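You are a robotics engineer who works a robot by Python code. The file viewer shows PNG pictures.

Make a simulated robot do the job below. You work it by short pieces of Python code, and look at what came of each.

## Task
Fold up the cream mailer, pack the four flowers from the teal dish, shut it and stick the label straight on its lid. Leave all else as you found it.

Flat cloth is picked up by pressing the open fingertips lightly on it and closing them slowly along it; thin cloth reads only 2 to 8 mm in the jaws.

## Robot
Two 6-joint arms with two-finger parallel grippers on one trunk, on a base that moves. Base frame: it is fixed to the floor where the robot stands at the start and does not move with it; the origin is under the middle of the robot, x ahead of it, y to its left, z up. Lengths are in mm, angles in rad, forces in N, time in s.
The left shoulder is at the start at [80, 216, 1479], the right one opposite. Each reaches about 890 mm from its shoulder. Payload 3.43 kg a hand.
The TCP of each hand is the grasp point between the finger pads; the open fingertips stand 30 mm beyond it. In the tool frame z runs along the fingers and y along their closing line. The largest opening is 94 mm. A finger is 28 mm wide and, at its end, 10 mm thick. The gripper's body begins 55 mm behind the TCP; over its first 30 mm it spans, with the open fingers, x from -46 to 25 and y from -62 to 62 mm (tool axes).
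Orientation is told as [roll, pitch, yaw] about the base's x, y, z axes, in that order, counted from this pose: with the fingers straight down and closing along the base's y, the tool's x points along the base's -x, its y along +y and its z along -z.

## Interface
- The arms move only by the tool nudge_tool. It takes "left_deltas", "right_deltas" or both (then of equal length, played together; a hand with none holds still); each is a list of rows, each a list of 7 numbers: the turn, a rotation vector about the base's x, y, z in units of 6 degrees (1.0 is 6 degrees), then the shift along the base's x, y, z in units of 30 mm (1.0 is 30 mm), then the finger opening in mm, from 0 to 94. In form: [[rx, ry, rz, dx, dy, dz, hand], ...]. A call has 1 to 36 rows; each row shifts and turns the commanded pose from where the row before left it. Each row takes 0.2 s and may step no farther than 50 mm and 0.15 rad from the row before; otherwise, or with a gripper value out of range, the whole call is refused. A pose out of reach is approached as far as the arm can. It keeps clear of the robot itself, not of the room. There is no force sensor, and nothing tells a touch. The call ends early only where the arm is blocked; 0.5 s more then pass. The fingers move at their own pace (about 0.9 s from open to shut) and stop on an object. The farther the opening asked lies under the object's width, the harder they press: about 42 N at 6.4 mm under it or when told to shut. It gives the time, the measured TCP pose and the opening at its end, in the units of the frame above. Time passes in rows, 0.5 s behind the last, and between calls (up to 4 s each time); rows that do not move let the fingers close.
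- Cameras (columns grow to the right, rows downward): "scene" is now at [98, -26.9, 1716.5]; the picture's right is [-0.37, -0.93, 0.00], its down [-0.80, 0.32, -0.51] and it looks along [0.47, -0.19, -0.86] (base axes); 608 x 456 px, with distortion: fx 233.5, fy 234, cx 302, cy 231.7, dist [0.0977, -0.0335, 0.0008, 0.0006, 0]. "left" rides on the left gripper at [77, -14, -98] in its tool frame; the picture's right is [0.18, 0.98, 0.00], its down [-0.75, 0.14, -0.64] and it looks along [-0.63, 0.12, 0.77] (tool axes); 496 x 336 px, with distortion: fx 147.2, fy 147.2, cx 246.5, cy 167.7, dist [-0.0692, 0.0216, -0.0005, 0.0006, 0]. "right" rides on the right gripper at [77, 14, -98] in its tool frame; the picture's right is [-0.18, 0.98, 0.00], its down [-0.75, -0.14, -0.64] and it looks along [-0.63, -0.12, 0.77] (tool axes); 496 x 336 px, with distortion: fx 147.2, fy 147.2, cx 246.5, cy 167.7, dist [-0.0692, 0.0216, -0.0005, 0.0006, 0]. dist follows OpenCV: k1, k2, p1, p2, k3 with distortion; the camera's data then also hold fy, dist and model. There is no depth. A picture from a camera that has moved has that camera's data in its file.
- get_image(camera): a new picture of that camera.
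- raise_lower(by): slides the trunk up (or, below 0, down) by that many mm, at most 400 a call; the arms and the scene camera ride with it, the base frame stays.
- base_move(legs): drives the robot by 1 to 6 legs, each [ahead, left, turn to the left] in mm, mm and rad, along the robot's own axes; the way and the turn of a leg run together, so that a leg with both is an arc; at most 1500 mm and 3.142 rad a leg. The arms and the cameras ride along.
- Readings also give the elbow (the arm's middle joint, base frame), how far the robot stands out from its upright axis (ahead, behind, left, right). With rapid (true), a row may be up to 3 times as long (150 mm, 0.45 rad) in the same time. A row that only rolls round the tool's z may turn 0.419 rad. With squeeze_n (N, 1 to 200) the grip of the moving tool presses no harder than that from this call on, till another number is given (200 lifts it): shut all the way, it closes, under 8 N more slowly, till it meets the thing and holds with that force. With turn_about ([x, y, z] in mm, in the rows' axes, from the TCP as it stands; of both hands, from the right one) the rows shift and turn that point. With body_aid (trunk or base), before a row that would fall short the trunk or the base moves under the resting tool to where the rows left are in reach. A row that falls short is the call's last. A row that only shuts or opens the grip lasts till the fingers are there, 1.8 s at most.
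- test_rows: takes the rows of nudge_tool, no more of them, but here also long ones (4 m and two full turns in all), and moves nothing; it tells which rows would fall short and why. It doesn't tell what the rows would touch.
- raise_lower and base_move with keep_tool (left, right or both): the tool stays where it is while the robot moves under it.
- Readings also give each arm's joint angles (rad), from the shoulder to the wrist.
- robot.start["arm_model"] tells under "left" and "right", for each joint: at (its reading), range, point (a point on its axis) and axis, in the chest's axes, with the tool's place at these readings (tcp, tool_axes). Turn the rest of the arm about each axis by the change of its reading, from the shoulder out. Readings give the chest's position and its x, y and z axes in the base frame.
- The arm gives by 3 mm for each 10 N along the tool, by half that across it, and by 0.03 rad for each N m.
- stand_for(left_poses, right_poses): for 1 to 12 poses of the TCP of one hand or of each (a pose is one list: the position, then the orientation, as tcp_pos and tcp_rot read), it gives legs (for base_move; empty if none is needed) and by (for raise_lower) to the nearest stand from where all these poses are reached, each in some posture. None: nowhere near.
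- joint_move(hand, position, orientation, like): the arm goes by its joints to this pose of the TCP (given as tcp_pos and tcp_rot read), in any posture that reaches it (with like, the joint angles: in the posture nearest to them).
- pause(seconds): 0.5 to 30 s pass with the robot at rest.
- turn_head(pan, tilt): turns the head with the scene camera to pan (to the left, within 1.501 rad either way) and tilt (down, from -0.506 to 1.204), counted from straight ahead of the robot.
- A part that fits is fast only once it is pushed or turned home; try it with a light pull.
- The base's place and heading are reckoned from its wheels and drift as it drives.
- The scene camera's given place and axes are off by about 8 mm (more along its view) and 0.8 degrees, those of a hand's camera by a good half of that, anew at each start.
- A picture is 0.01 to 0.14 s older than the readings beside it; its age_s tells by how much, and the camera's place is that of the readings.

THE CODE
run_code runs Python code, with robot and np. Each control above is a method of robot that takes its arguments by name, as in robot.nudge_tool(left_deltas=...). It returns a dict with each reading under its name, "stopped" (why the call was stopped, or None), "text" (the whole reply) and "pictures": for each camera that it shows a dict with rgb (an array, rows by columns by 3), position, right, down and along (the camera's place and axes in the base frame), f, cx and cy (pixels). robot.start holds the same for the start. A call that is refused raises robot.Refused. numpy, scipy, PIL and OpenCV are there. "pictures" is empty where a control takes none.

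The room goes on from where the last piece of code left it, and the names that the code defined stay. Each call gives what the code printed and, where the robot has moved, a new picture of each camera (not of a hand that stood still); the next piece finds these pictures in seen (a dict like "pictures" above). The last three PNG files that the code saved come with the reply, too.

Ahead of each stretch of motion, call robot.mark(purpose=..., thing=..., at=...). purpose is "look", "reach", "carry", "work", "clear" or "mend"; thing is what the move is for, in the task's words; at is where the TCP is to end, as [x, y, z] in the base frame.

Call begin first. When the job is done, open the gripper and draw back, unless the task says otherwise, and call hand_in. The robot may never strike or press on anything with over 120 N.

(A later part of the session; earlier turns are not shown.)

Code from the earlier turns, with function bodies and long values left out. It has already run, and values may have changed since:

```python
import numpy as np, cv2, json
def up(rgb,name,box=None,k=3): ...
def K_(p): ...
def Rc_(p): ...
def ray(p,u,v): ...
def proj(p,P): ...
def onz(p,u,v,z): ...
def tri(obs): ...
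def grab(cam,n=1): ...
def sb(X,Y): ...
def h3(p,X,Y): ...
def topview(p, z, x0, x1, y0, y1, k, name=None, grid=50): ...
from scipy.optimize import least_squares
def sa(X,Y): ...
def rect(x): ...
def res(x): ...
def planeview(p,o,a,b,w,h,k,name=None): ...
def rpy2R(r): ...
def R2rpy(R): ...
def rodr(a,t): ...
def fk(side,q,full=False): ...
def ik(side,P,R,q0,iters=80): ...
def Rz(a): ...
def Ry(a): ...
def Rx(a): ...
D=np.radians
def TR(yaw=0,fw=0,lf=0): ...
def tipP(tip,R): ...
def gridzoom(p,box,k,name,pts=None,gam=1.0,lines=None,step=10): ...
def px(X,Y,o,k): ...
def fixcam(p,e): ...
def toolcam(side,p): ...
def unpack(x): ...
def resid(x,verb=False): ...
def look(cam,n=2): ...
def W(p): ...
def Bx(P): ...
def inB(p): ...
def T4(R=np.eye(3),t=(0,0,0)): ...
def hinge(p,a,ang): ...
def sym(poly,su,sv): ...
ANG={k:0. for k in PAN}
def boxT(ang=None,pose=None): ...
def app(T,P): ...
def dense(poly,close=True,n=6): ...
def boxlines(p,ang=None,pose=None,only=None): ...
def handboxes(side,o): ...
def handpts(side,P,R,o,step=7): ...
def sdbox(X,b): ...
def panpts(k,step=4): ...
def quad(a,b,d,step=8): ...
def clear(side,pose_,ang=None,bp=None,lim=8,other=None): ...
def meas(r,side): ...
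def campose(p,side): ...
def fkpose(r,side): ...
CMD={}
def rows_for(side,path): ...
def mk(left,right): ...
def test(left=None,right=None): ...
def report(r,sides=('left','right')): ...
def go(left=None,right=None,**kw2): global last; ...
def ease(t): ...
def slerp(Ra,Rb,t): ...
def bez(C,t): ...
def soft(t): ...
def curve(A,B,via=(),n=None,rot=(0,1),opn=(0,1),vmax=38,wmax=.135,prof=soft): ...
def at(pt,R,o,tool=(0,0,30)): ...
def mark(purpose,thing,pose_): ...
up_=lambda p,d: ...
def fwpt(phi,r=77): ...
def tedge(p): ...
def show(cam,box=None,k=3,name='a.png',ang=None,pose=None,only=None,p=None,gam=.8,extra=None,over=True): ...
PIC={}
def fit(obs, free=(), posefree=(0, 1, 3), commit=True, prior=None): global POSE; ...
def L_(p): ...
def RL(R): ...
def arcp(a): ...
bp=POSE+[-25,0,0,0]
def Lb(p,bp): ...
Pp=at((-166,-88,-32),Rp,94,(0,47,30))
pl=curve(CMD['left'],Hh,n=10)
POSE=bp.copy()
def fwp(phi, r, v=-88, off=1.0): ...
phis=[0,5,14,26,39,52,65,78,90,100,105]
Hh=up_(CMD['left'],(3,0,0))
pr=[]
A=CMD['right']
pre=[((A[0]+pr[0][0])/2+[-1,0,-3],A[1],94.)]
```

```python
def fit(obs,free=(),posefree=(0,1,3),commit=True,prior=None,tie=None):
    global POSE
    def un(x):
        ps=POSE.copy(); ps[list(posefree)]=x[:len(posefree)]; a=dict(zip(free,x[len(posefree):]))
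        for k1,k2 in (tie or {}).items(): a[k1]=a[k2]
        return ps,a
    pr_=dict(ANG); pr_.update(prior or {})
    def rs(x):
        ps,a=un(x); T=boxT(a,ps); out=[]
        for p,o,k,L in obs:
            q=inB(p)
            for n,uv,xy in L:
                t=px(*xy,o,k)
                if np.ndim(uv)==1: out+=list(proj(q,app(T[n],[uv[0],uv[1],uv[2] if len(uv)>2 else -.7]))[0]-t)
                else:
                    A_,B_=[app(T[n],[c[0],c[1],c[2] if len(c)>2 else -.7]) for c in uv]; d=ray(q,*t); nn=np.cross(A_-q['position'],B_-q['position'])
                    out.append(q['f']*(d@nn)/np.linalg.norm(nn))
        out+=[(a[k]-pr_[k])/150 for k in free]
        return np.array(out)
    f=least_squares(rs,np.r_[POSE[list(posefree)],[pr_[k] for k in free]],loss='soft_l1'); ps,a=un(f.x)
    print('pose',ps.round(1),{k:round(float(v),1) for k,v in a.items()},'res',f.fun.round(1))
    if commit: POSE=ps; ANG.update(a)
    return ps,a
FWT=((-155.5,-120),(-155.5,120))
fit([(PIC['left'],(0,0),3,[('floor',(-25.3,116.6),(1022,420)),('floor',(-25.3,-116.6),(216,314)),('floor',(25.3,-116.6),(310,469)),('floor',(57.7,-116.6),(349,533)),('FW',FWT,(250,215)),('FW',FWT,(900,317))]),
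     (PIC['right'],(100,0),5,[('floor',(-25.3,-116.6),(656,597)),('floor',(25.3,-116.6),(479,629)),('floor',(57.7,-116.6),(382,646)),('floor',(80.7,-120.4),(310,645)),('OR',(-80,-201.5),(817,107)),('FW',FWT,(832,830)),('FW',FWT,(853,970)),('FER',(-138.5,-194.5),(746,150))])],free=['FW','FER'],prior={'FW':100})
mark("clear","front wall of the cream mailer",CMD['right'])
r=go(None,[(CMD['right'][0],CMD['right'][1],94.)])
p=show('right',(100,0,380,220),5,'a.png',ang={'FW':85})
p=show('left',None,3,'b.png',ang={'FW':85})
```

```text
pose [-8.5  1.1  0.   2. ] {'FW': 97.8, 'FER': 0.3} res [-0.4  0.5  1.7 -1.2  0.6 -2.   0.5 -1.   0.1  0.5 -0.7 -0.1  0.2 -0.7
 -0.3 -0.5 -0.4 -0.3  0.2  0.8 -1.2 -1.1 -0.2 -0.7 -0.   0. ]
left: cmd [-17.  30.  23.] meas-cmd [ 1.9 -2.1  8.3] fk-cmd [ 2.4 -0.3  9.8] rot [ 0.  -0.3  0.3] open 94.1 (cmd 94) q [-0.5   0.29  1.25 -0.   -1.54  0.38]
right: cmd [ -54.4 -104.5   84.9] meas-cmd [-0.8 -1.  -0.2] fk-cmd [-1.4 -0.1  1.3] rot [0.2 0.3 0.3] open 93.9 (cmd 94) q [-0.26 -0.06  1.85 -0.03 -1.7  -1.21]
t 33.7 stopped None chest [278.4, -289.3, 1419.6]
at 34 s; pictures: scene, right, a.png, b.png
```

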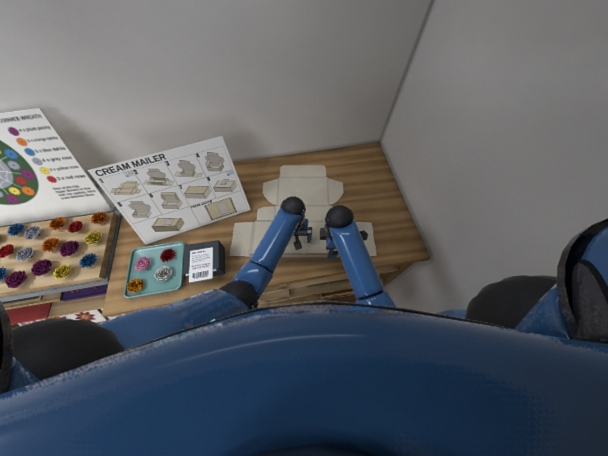

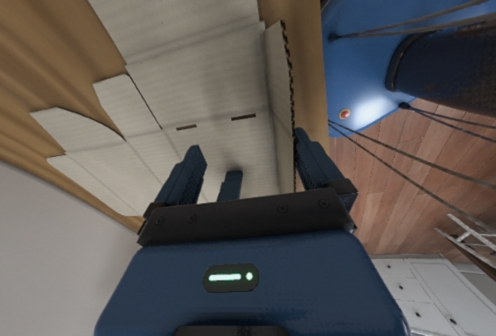

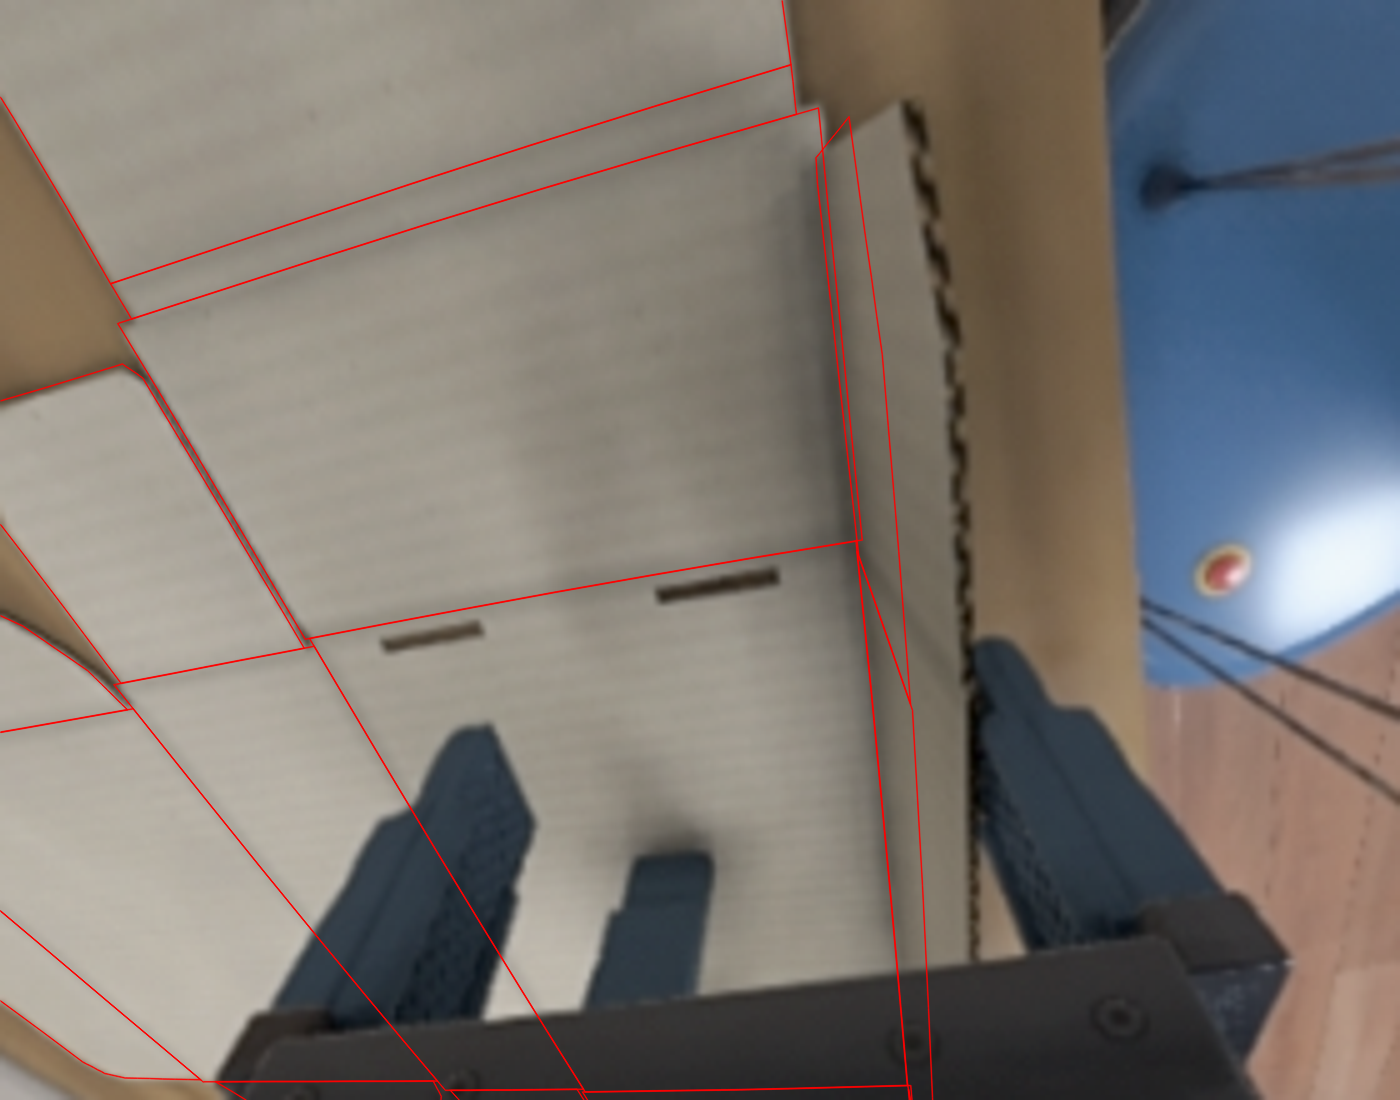

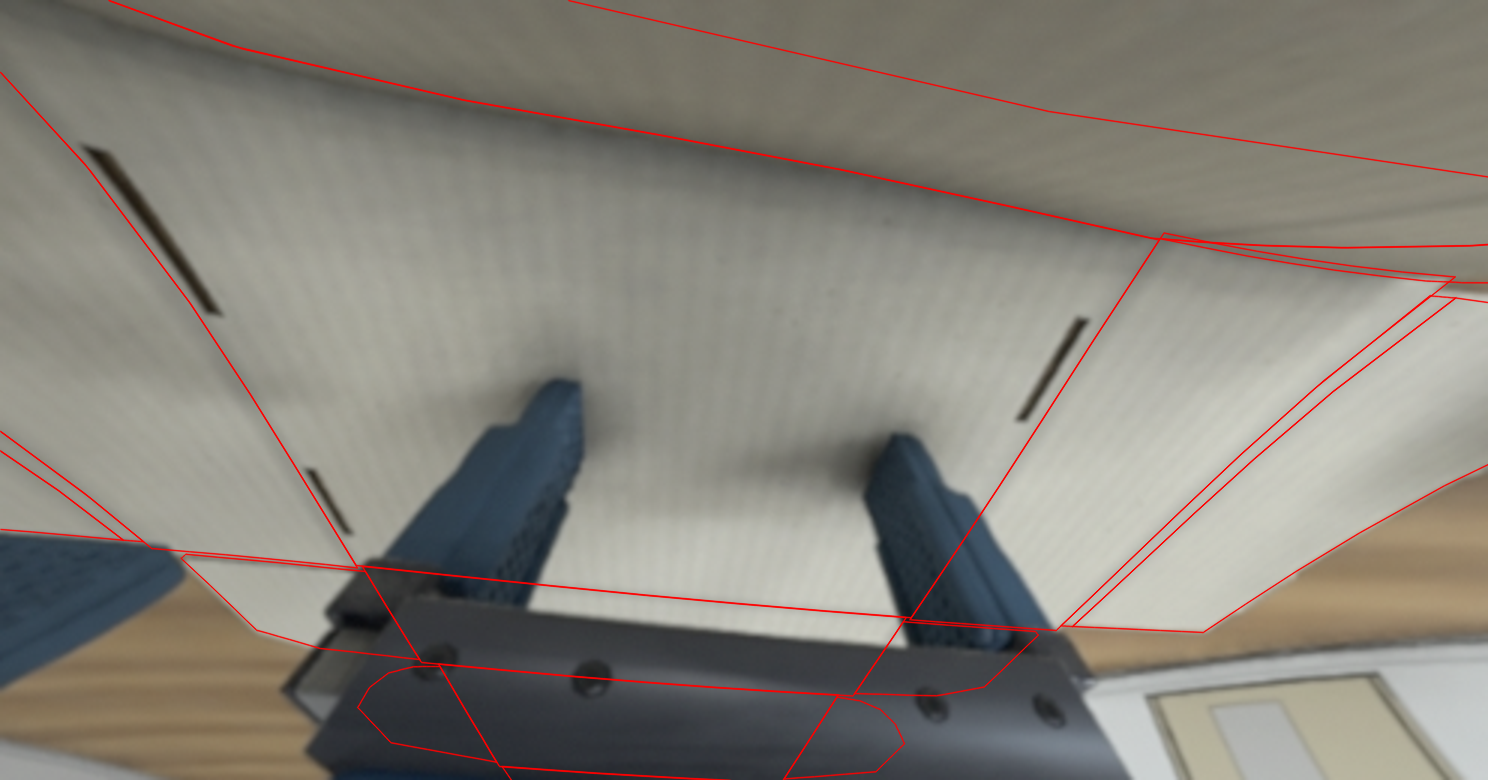

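```python
pr=[]
for phi,tl,o,rr in[(90,6,74,57),(103,4,56,60),(113,2,50,62),(122,0,50,62),(129,0,50,62),(130,0,50,62)]:
    R=RL(TR(90,tl,0)); pr.append(at(fwp(phi,rr,-104),R,o,(0,o/2,30)))
for phi,a in zip((90,103,113,122,129),pr): print(phi,a[0].round(0),clear('right',a,{'FW':phi},other=CMD['left']),clear('left',CMD['left'],{'FW':phi}))
mark("work","crease the front wall",pr[-1])
r=go(None,pr)
pA=show('right',(100,0,380,220),5,'a.png',ang={'FW':128})
pr=[]
for phi,o in[(118,58),(100,72),(80,86),(66,94)]:
    R=RL(TR(90,0,0)); pr.append(at(fwp(phi,77,-104)*[1,1,0]+[0,0,50],R,o,(0,o/2,30)))
mark("clear","front wall of the cream mailer",pr[-1])
r=go(None,pr)
p=show('right',(100,0,380,220),5,'b.png',ang={'FW':85})
```

```text
90 [ -51. -104.   91.] {'FW': ('f+', 1.0), 'FER': ('f+', 2.3), 'OTHER': ('body', 24.7)} {'floor': ('f+', -5.0)}
103 [ -45. -104.   91.] {'FW': ('f+', 1.2), 'FER': ('f+', 2.3), 'OTHER': ('body', 24.4)} {'floor': ('f+', -5.0)}
113 [ -36. -104.   88.] {'FW': ('f+', 1.4), 'FER': ('f+', 2.5), 'OTHER': ('body', 23.9)} {'floor': ('f+', -5.0)}
122 [ -26. -104.   83.] {'FW': ('f+', 1.4), 'FER': ('f+', 2.6), 'OTHER': ('body', 23.6)} {'floor': ('f+', -5.0)}
129 [ -20. -103.   79.] {'FW': ('f+', 1.4), 'FER': ('f+', 2.6), 'OTHER': ('body', 23.6)} {'floor': ('f+', -5.0), 'FW': ('f-b', 6.4)}
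left: cmd [-17.  30.  23.] meas-cmd [ 1.9 -2.1  8.3] fk-cmd [ 1.9 -0.4  9.2] rot [-0.1 -0.3  0.4] open 94.1 (cmd 94) q [-0.5   0.29  1.25 -0.   -1.54  0.38]
right: cmd [ -19.2 -103.4   78.1] meas-cmd [-1.5 -0.5  0.1] fk-cmd [-1.1  0.3  2. ] rot [0.2 0.1 0.3] open 50.1 (cmd 50) q [-0.21  0.08  1.68  0.   -1.76 -1.27]
t 35.2 stopped None chest [278.2, -289.1, 1419.6]
left: cmd [-17.  30.  23.] meas-cmd [ 1.9 -2.1  8.3] fk-cmd [ 2.5 -0.5  9.6] rot [-0.1 -0.4  0.4] open 94.1 (cmd 94) q [-0.5   0.29  1.25 -0.   -1.54  0.38]
right: cmd [ -68.5 -105.1   80. ] meas-cmd [-0.6 -0.7  0.6] fk-cmd [0.2 1.  1.3] rot [-0.2 -0.1  0.3] open 93.7 (cmd 94) q [-0.26 -0.04  1.82 -0.   -1.78 -1.22]
t 36.6 stopped None chest [278.7, -289.0, 1419.6]
at 37 s; pictures: scene, right, a.png, b.png
```

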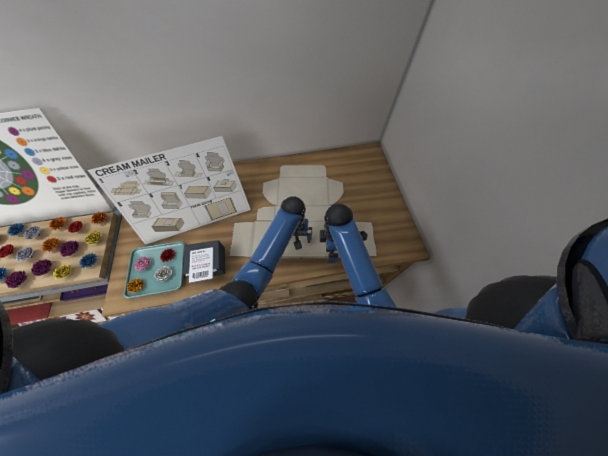

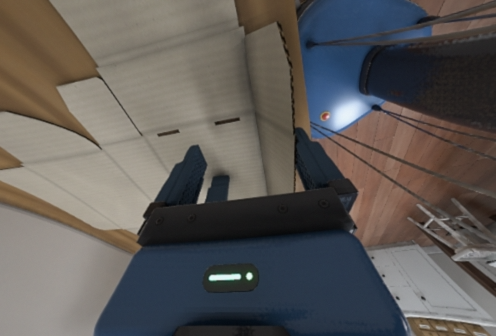

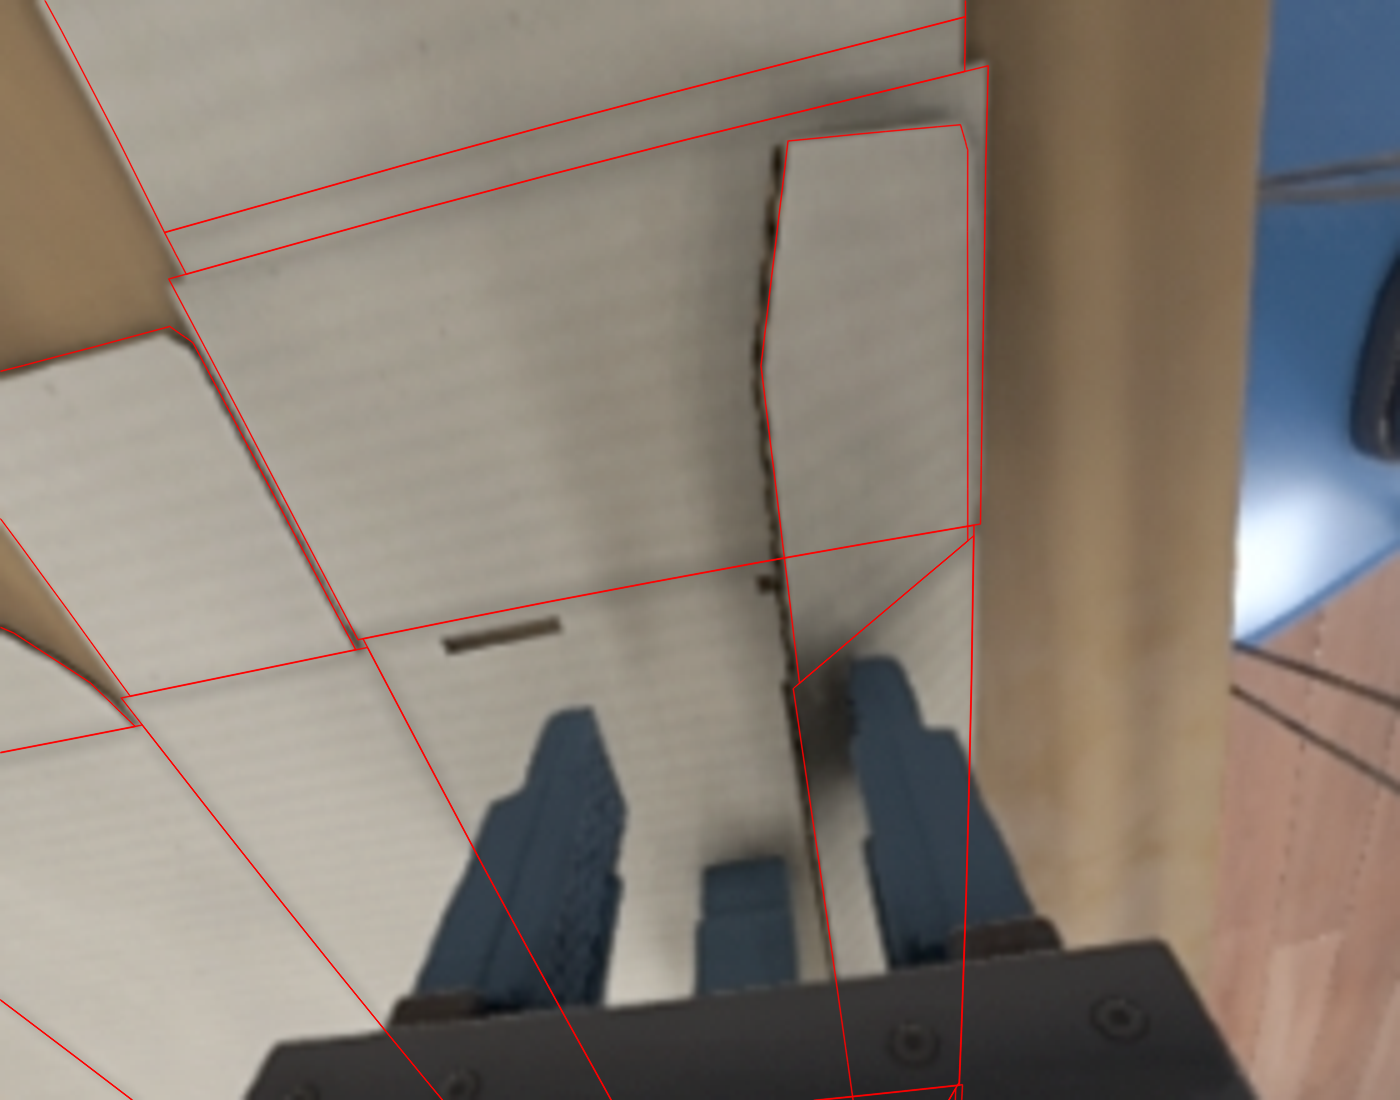

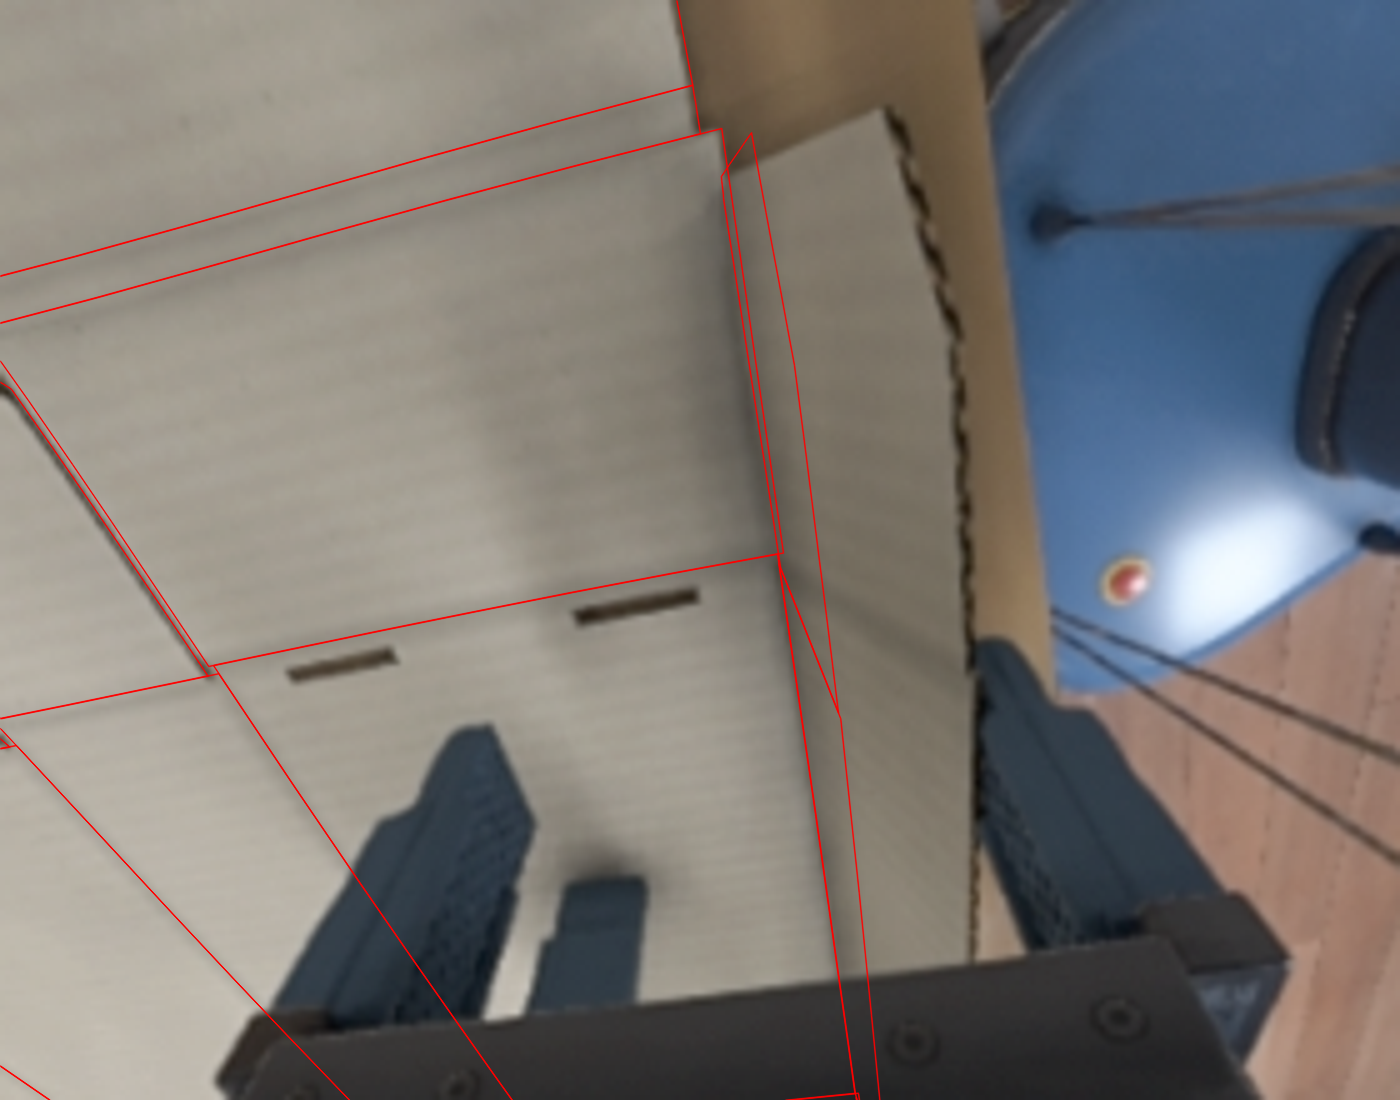

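```python
pr=[]
for phi,s_,tl in[(58,21,6),(48,22,13),(38,22,20)]:
    R=RL(TR(90,tl,0)); pr.append(at(fwp(phi,77.5,-104),R,94,(0,47,30-s_)))
mark("clear","front wall of the cream mailer",pr[-1])
r=go(None,pr)
p=show('right',(100,0,380,220),5,'b.png',ang={'FW':38})
```

```text
left: cmd [-17.  30.  23.] meas-cmd [ 1.9 -2.1  8.3] fk-cmd [ 2.5 -0.6  9.6] rot [-0.1 -0.4  0.4] open 94.1 (cmd 94) q [-0.5   0.29  1.25 -0.   -1.54  0.38]
right: cmd [-103.5 -106.4   70.5] meas-cmd [0.  0.9 1.4] fk-cmd [-0.   1.   1.4] rot [ 0.1 -0.2  0.1] open 93.7 (cmd 94) q [-0.4  -0.31  2.   -0.17 -1.38 -1.07]
t 37.6 stopped None chest [278.8, -289.1, 1419.6]
at 38 s; pictures: scene, right, b.png
```

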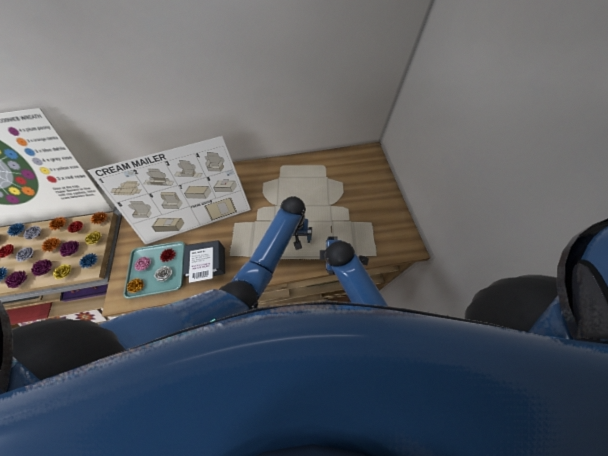

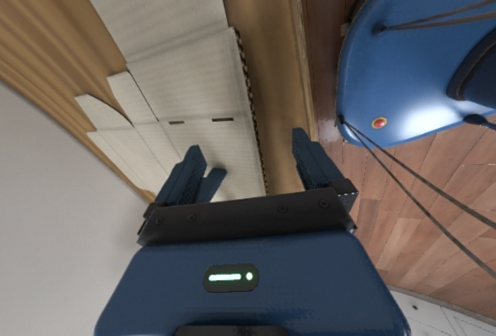

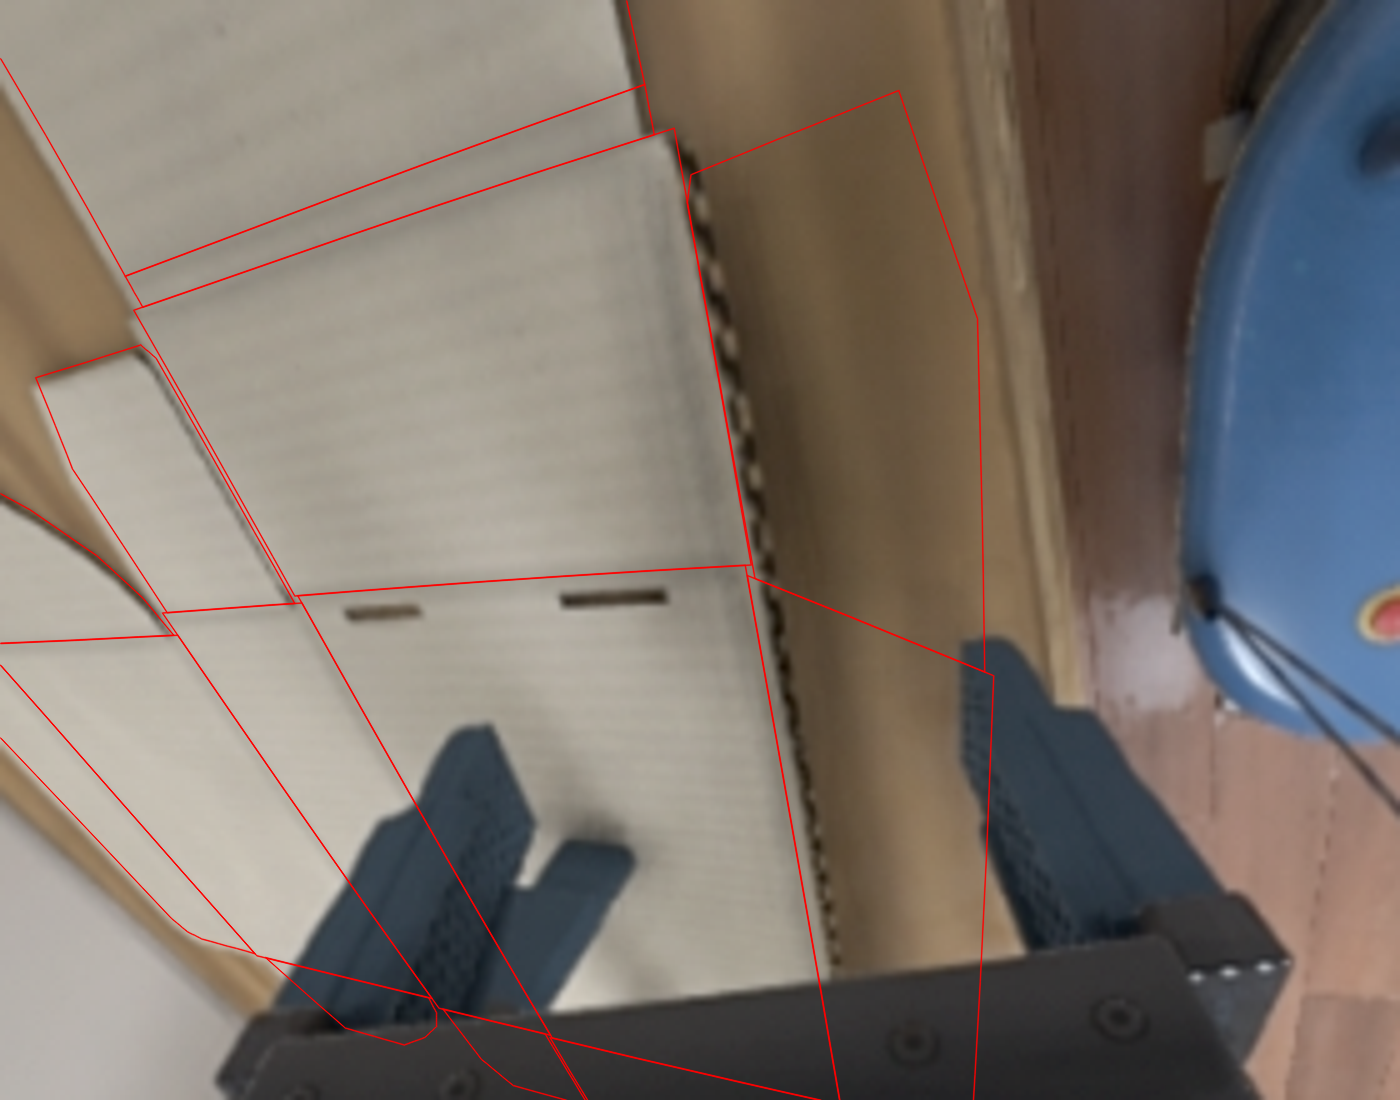

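```python
ob=[('floor',(-57.7,-116.6),(667,597)),('floor',(-25.3,-116.6),(561,602)),('floor',(25.3,-116.6),(419,611)),('floor',(57.7,-116.6),(346,614)),('floor',(80.7,-120.4),(292,603)),('BER',(138.5,-194.5),(37,380)),('FW',FWT,(805,765)),('FW',FWT,(834,955)),('FER',(-138.5,-194.5),(680,140)),('FER',((-153.5,-120),(-151.4,-170.3)),(742,410))]
fit([(PIC['right'],(100,0),5,ob)],free=['FW','FER'],prior={'FW':65})
old=PIC['right']; p=show('right',(100,0,380,220),5,'b.png')
print(np.abs(old['rgb'].astype(int)-p['rgb']).mean())
p=show('scene',None,7,'a.png')
```

```text
pose [-6.   1.9  0.   2.2] {'FW': 62.4, 'FER': 0.7} res [-0.5 -0.7 -0.2 -0.6  0.7 -0.8  0.3 -0.5  0.4  0.2 -0.3  0.6  0.1  0.1
  0.2  0.4  0.3 -0.   0. ]
3.0112087173579107
at 38 s; pictures: b.png, a.png
```

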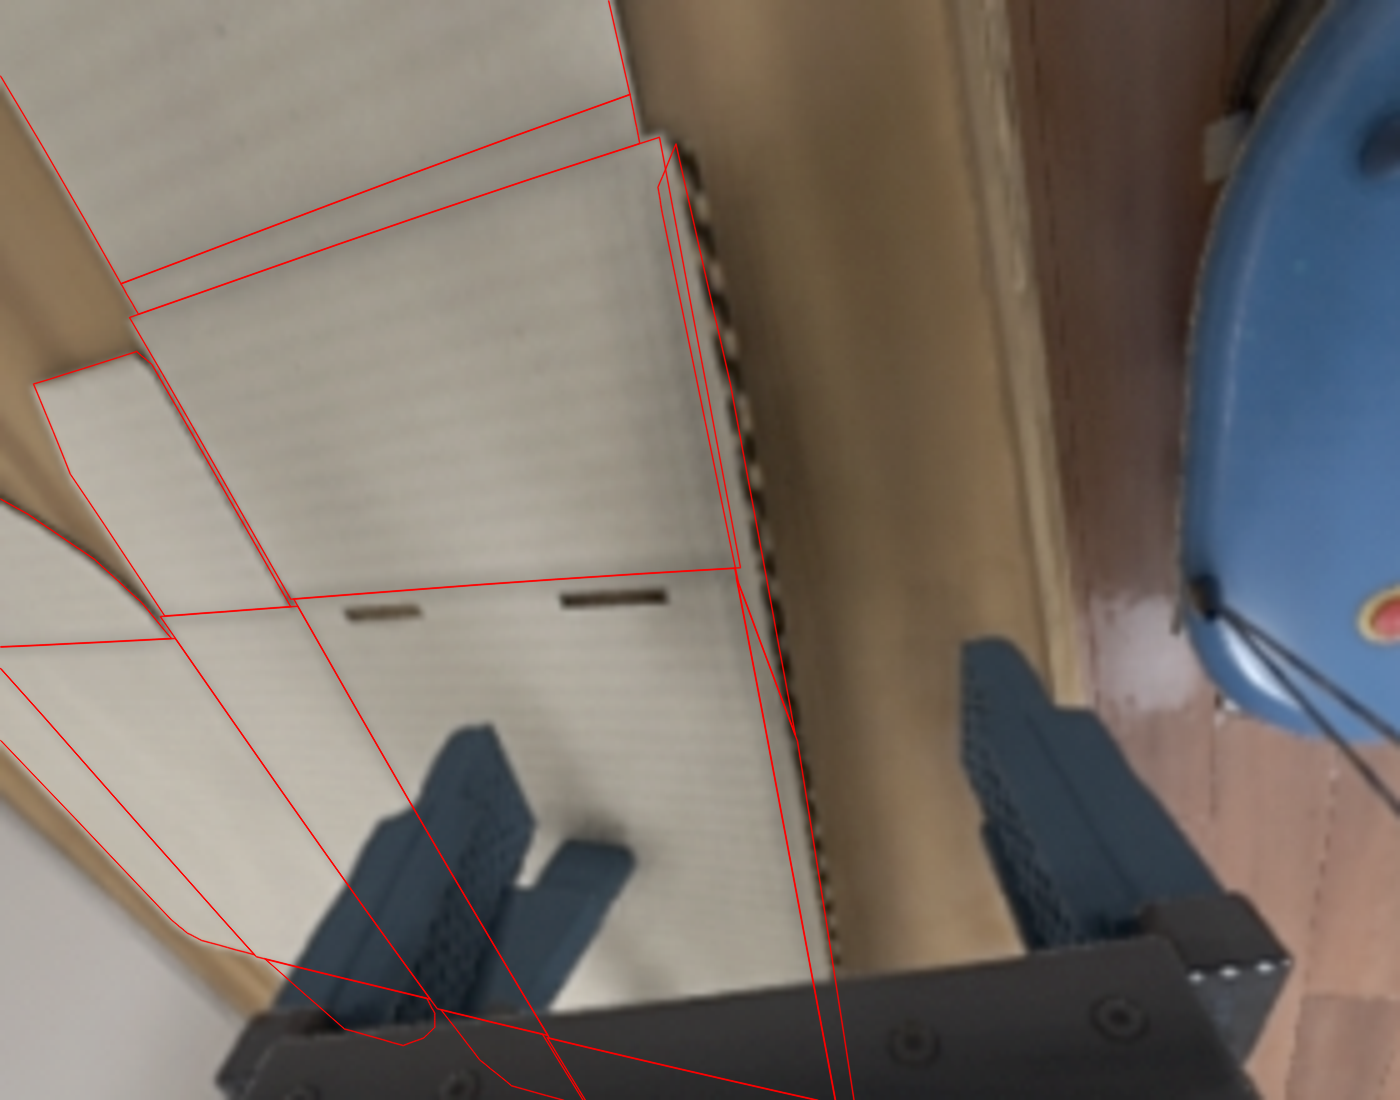

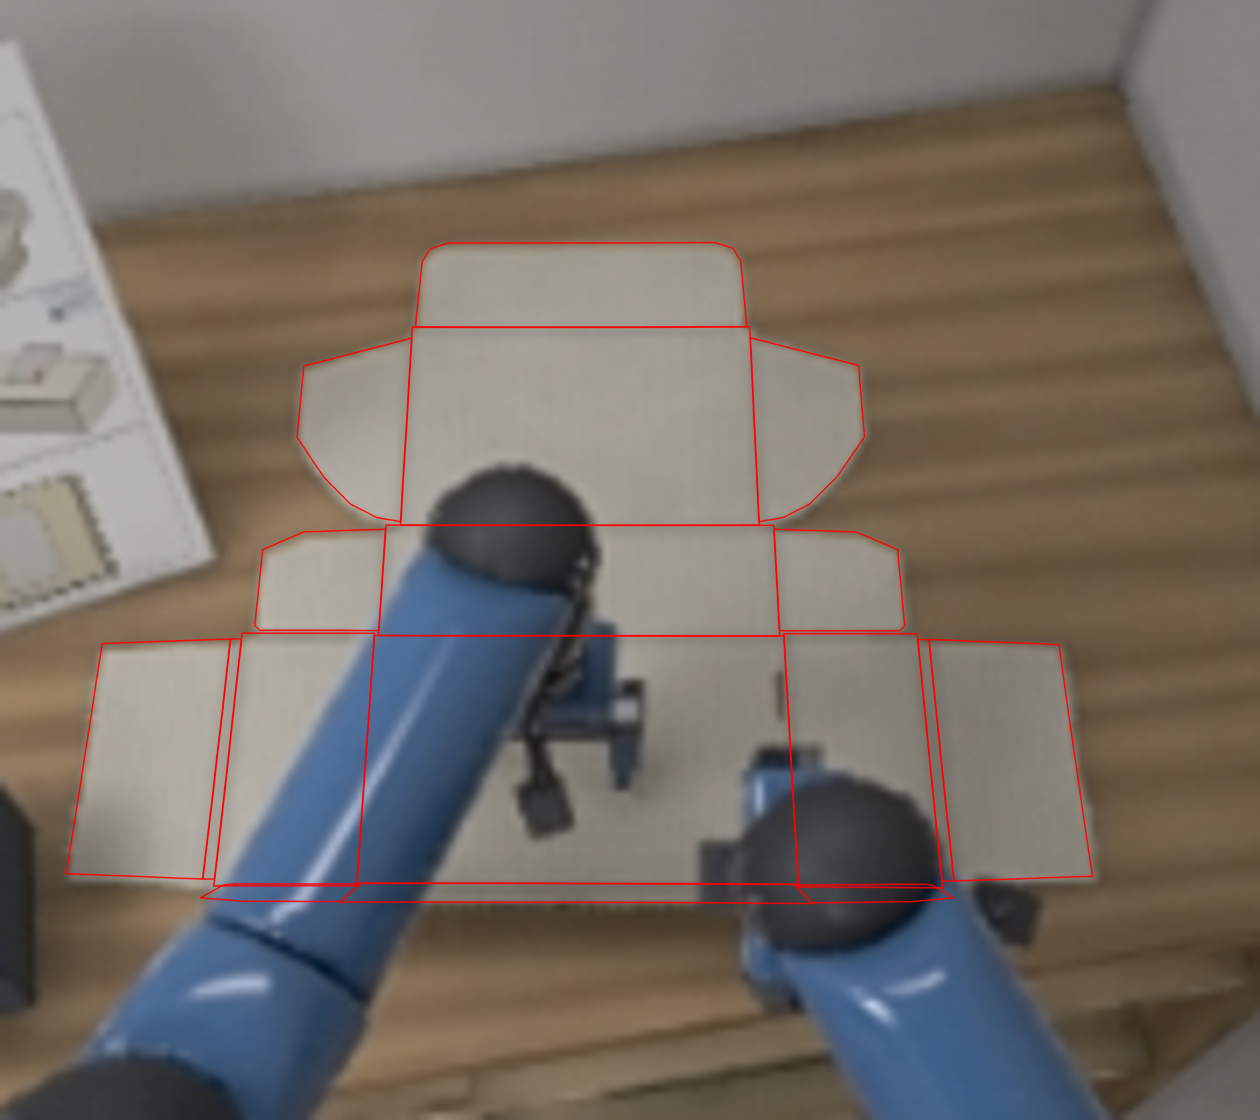

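```python
POSE=np.array([-7.2,1.5,0,2.1]); ANG['FW']=62.5; ANG['FER']=0
A=CMD['left']; H2=(np.array([26.,30,23]),A[1],94.)
pl=[up_(A,(1,0,7)),up_(A,(8,0,16)),up_(A,(24,0,19)),up_(H2,(-4,0,15)),up_(H2,(0,0,6)),H2]
pr=[CMD['right']]*3; phis=[62]*3
for phi,s_,tl,o in[(44,21,17,94),(52,20,14,90),(61,19,11,84)]:
    R=RL(TR(90,tl,0)); pr.append(at(fwp(phi,77.5,-104),R,o,(0,o/2,30-s_))); phis.append(62)
for phi,tl,o,rr in[(76,8,76,59),(92,5,66,59),(108,2,56,60),(124,0,50,62),(138,0,50,62),(148,0,50,62),(152,0,50,62)]:
    R=RL(TR(90,tl,0)); pr.append(at(fwp(phi,rr,-104),R,o,(0,o/2,30))); phis.append(phi)
for phi,a in zip(phis,pr): print(phi,a[0].round(0),clear('right',a,{'FW':phi},other=H2),clear('left',H2,{'FW':phi}))
mark("work","crease the front wall",pr[-1])
r=go(pl,pr)
p=show('right',(100,0,380,220),5,'a.png',ang={'FW':152})
p=show('left',None,3,'b.png',ang={'FW':152})
```

```text
62 [-103. -106.   71.] {} {'floor': ('f+', -3.6)}
62 [-103. -106.   71.] {} {'floor': ('f+', -3.6)}
62 [-103. -106.   71.] {} {'floor': ('f+', -3.6)}
62 [ -96. -106.   75.] {} {'floor': ('f+', -3.6)}
62 [ -89. -106.   81.] {} {'floor': ('f+', -3.6)}
62 [ -81. -105.   86.] {'FW': ('f+', 2.4), 'FER': ('f+', 3.6)} {'floor': ('f+', -3.6)}
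76 [ -64. -105.   92.] {'FW': ('f+', -0.9), 'FER': ('f+', 2.0), 'OTHER': ('body', 24.9)} {'floor': ('f+', -3.6)}
92 [ -51. -104.   92.] {'FW': ('f+', 1.2), 'FER': ('f+', 2.3), 'OTHER': ('body', 24.1)} {'floor': ('f+', -3.6)}
108 [ -37. -104.   88.] {'FW': ('f+', 1.3), 'FER': ('f+', 2.3), 'OTHER': ('body', 23.5)} {'floor': ('f+', -3.6)}
124 [ -23. -103.   82.] {'FW': ('f+', 1.4), 'FER': ('f+', 2.6), 'OTHER': ('body', 23.0)} {'floor': ('f+', -3.6)}
138 [ -11. -103.   72.] {'FW': ('f+', 1.4), 'FER': ('f+', 2.6), 'OTHER': ('body', 22.5)} {'floor': ('f+', -3.6)}
148 [  -5. -102.   64.] {'FW': ('f+', 1.4), 'FER': ('f+', 2.5), 'OTHER': ('body', 22.3)} {'floor': ('f+', -3.6)}
152 [  -3. -102.   60.] {'FW': ('f+', 1.4), 'FER': ('f+', 2.5), 'OTHER': ('body', 22.2)} {'floor': ('f+', -3.6)}
left: cmd [26. 30. 23.] meas-cmd [ 0.7 -1.1  8.8] fk-cmd [ 1.   0.4 11. ] rot [-0.1 -0.6  0.4] open 93.6 (cmd 94) q [-0.47  0.43  1.04 -0.   -1.47  0.35]
right: cmd [  -2.6 -102.4   60. ] meas-cmd [-4.8 -0.7  6. ] fk-cmd [-4.8  1.1  7.2] rot [0.1 1.5 0.2] open 51.9 (cmd 50) q [-0.19  0.14  1.56  0.01 -1.73 -1.28]
t 40.7 stopped None chest [275.4, -289.1, 1420.5]
at 41 s; pictures: scene, right, left, a.png, b.png
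```

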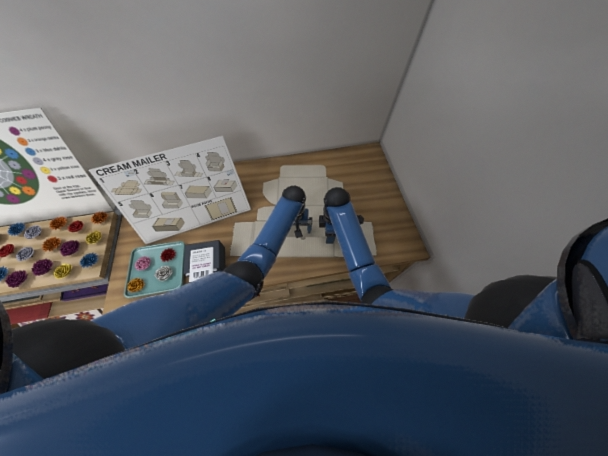

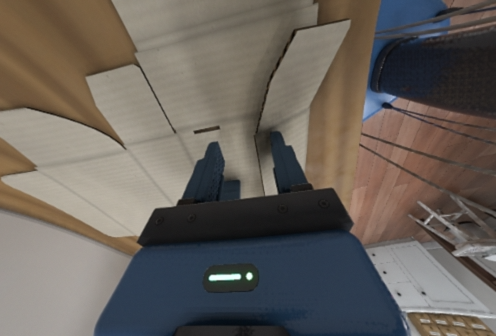

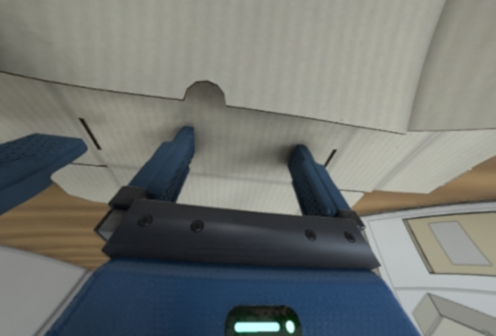

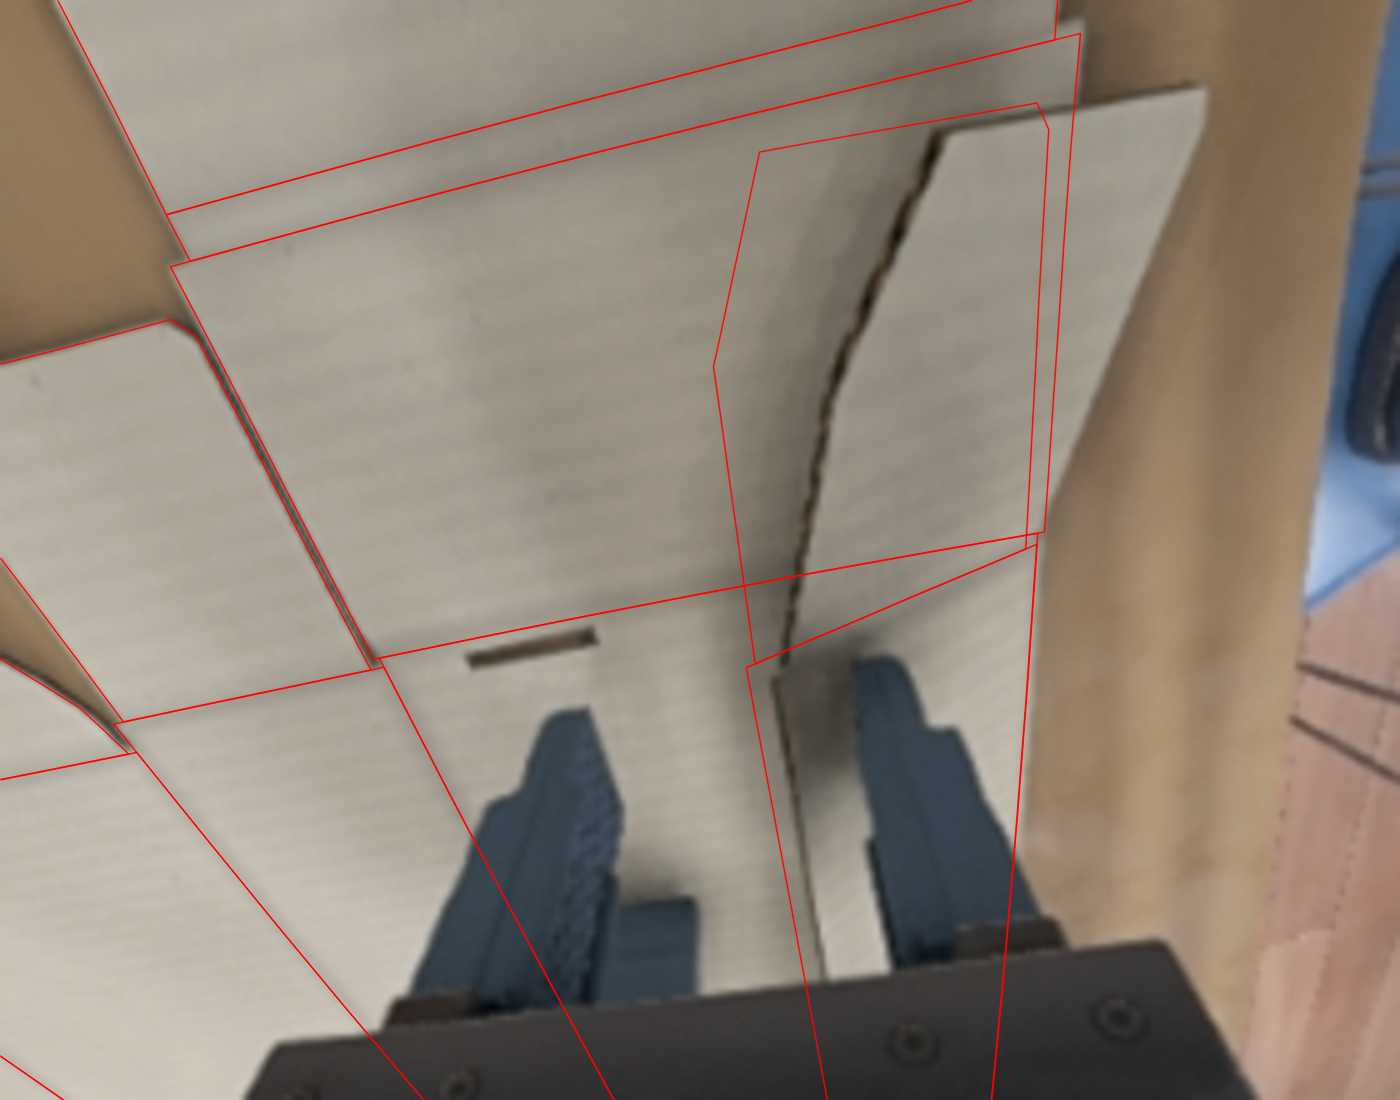

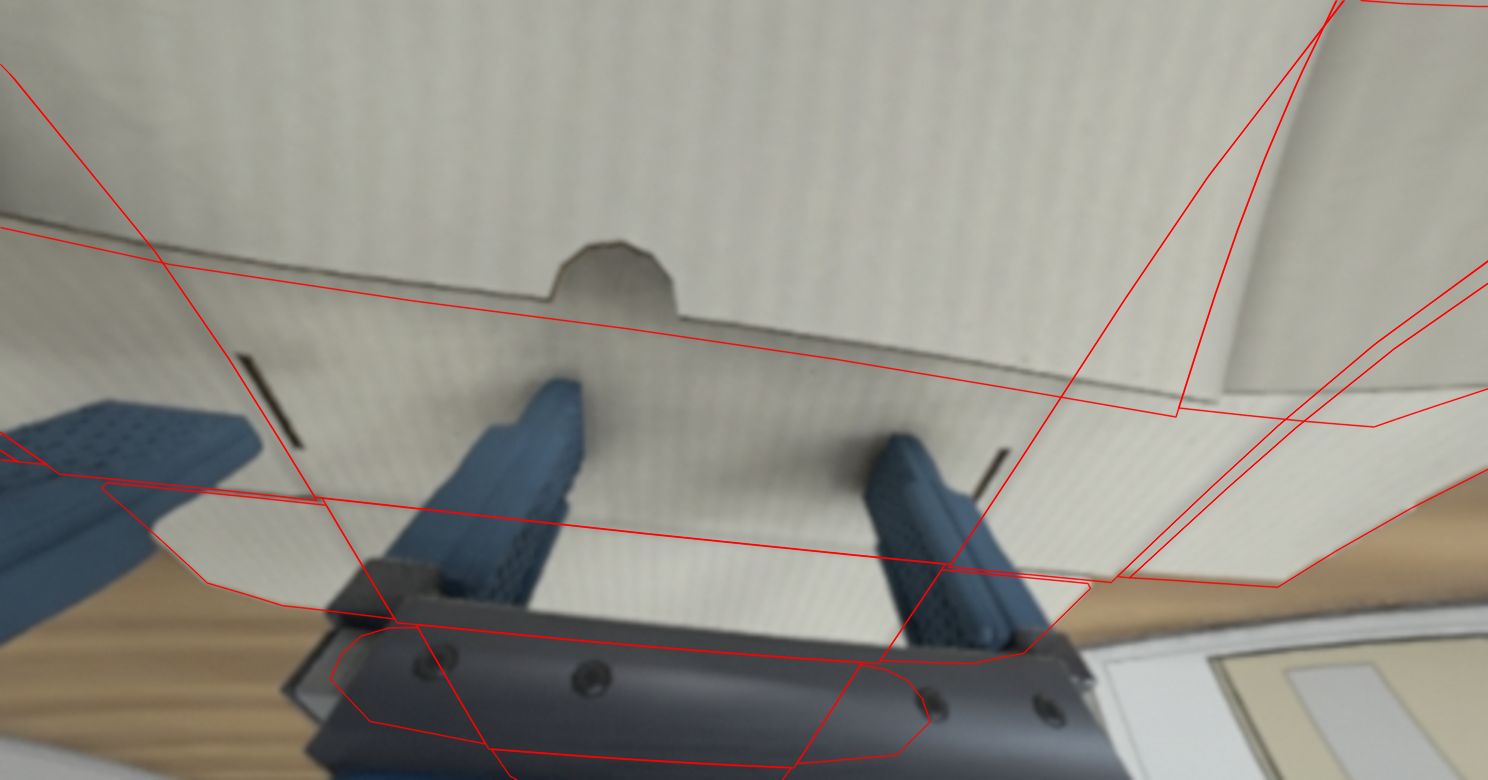

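```python
fit([(PIC['right'],(100,0),5,[('floor',(25.3,-116.6),(595,636)),('floor',(57.7,-116.6),(469,662)),('floor',(80.7,-120.4),(375,668)),('FW',(-155.5,-120),(773,679)),('FW',FWT,(822,965)),('FER',(-138.5,-194.5),(938,130)),('FER',(-151.4,-170.3),(838,362))]),
 (PIC['left'],(0,0),3,[('FW',FWT,(400,282)),('FW',FWT,(900,350)),('FW',(-155.5,120),(1215,402)),('FEL',((-153.5,120),(-151.4,170.3)),(1450,388))])],free=['FW','FER','FEL'],prior={'FW':145},commit=False)
pr=[]
for phi,o,rr in[(140,50,62),(124,54,62),(106,64,60)]:
    R=RL(TR(90,0,0)); pr.append(at(fwp(phi,rr,-104),R,o,(0,o/2,30)))
for phi,o in[(88,78),(72,90),(58,94)]:
    pr.append(at(fwp(phi,77,-104)*[1,1,0]+[0,0,50],R,o,(0,o/2,30)))
mark("clear","front wall of the cream mailer",pr[-1])
r=go(None,pr)
p=show('right',(100,0,380,220),5,'a.png',ang={'FW':70})
p=show('left',None,3,'b.png',ang={'FW':70})
```

```text
pose [-8.7  0.   0.   2.5] {'FW': 146.8, 'FER': -21.3, 'FEL': -35.6} res [ 0.4 -0.9  0.2 -0.9  0.4 -1.2 -0.4 -1.5 -0.1  0.2 -0.2 -2.9  4.1  0.2
 -0.   1.   0.6 -0.   0.  -0.1 -0.2]
left: cmd [26. 30. 23.] meas-cmd [ 0.9 -1.1  8.7] fk-cmd [ 0.5 -0.3  8.9] rot [-0.1 -0.   0.6] open 93.6 (cmd 94) q [-0.47  0.43  1.04  0.   -1.47  0.35]
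right: cmd [ -76.5 -105.1   80. ] meas-cmd [-1.1 -0.3 -0.8] fk-cmd [-0.9 -0.   0.2] rot [ 0.  -0.2  0. ] open 94.2 (cmd 94) q [-0.26 -0.06  1.84 -0.   -1.78 -1.21]
t 43.4 stopped None chest [277.4, -289.6, 1418.6]
at 43 s; pictures: scene, right, a.png, b.png
```

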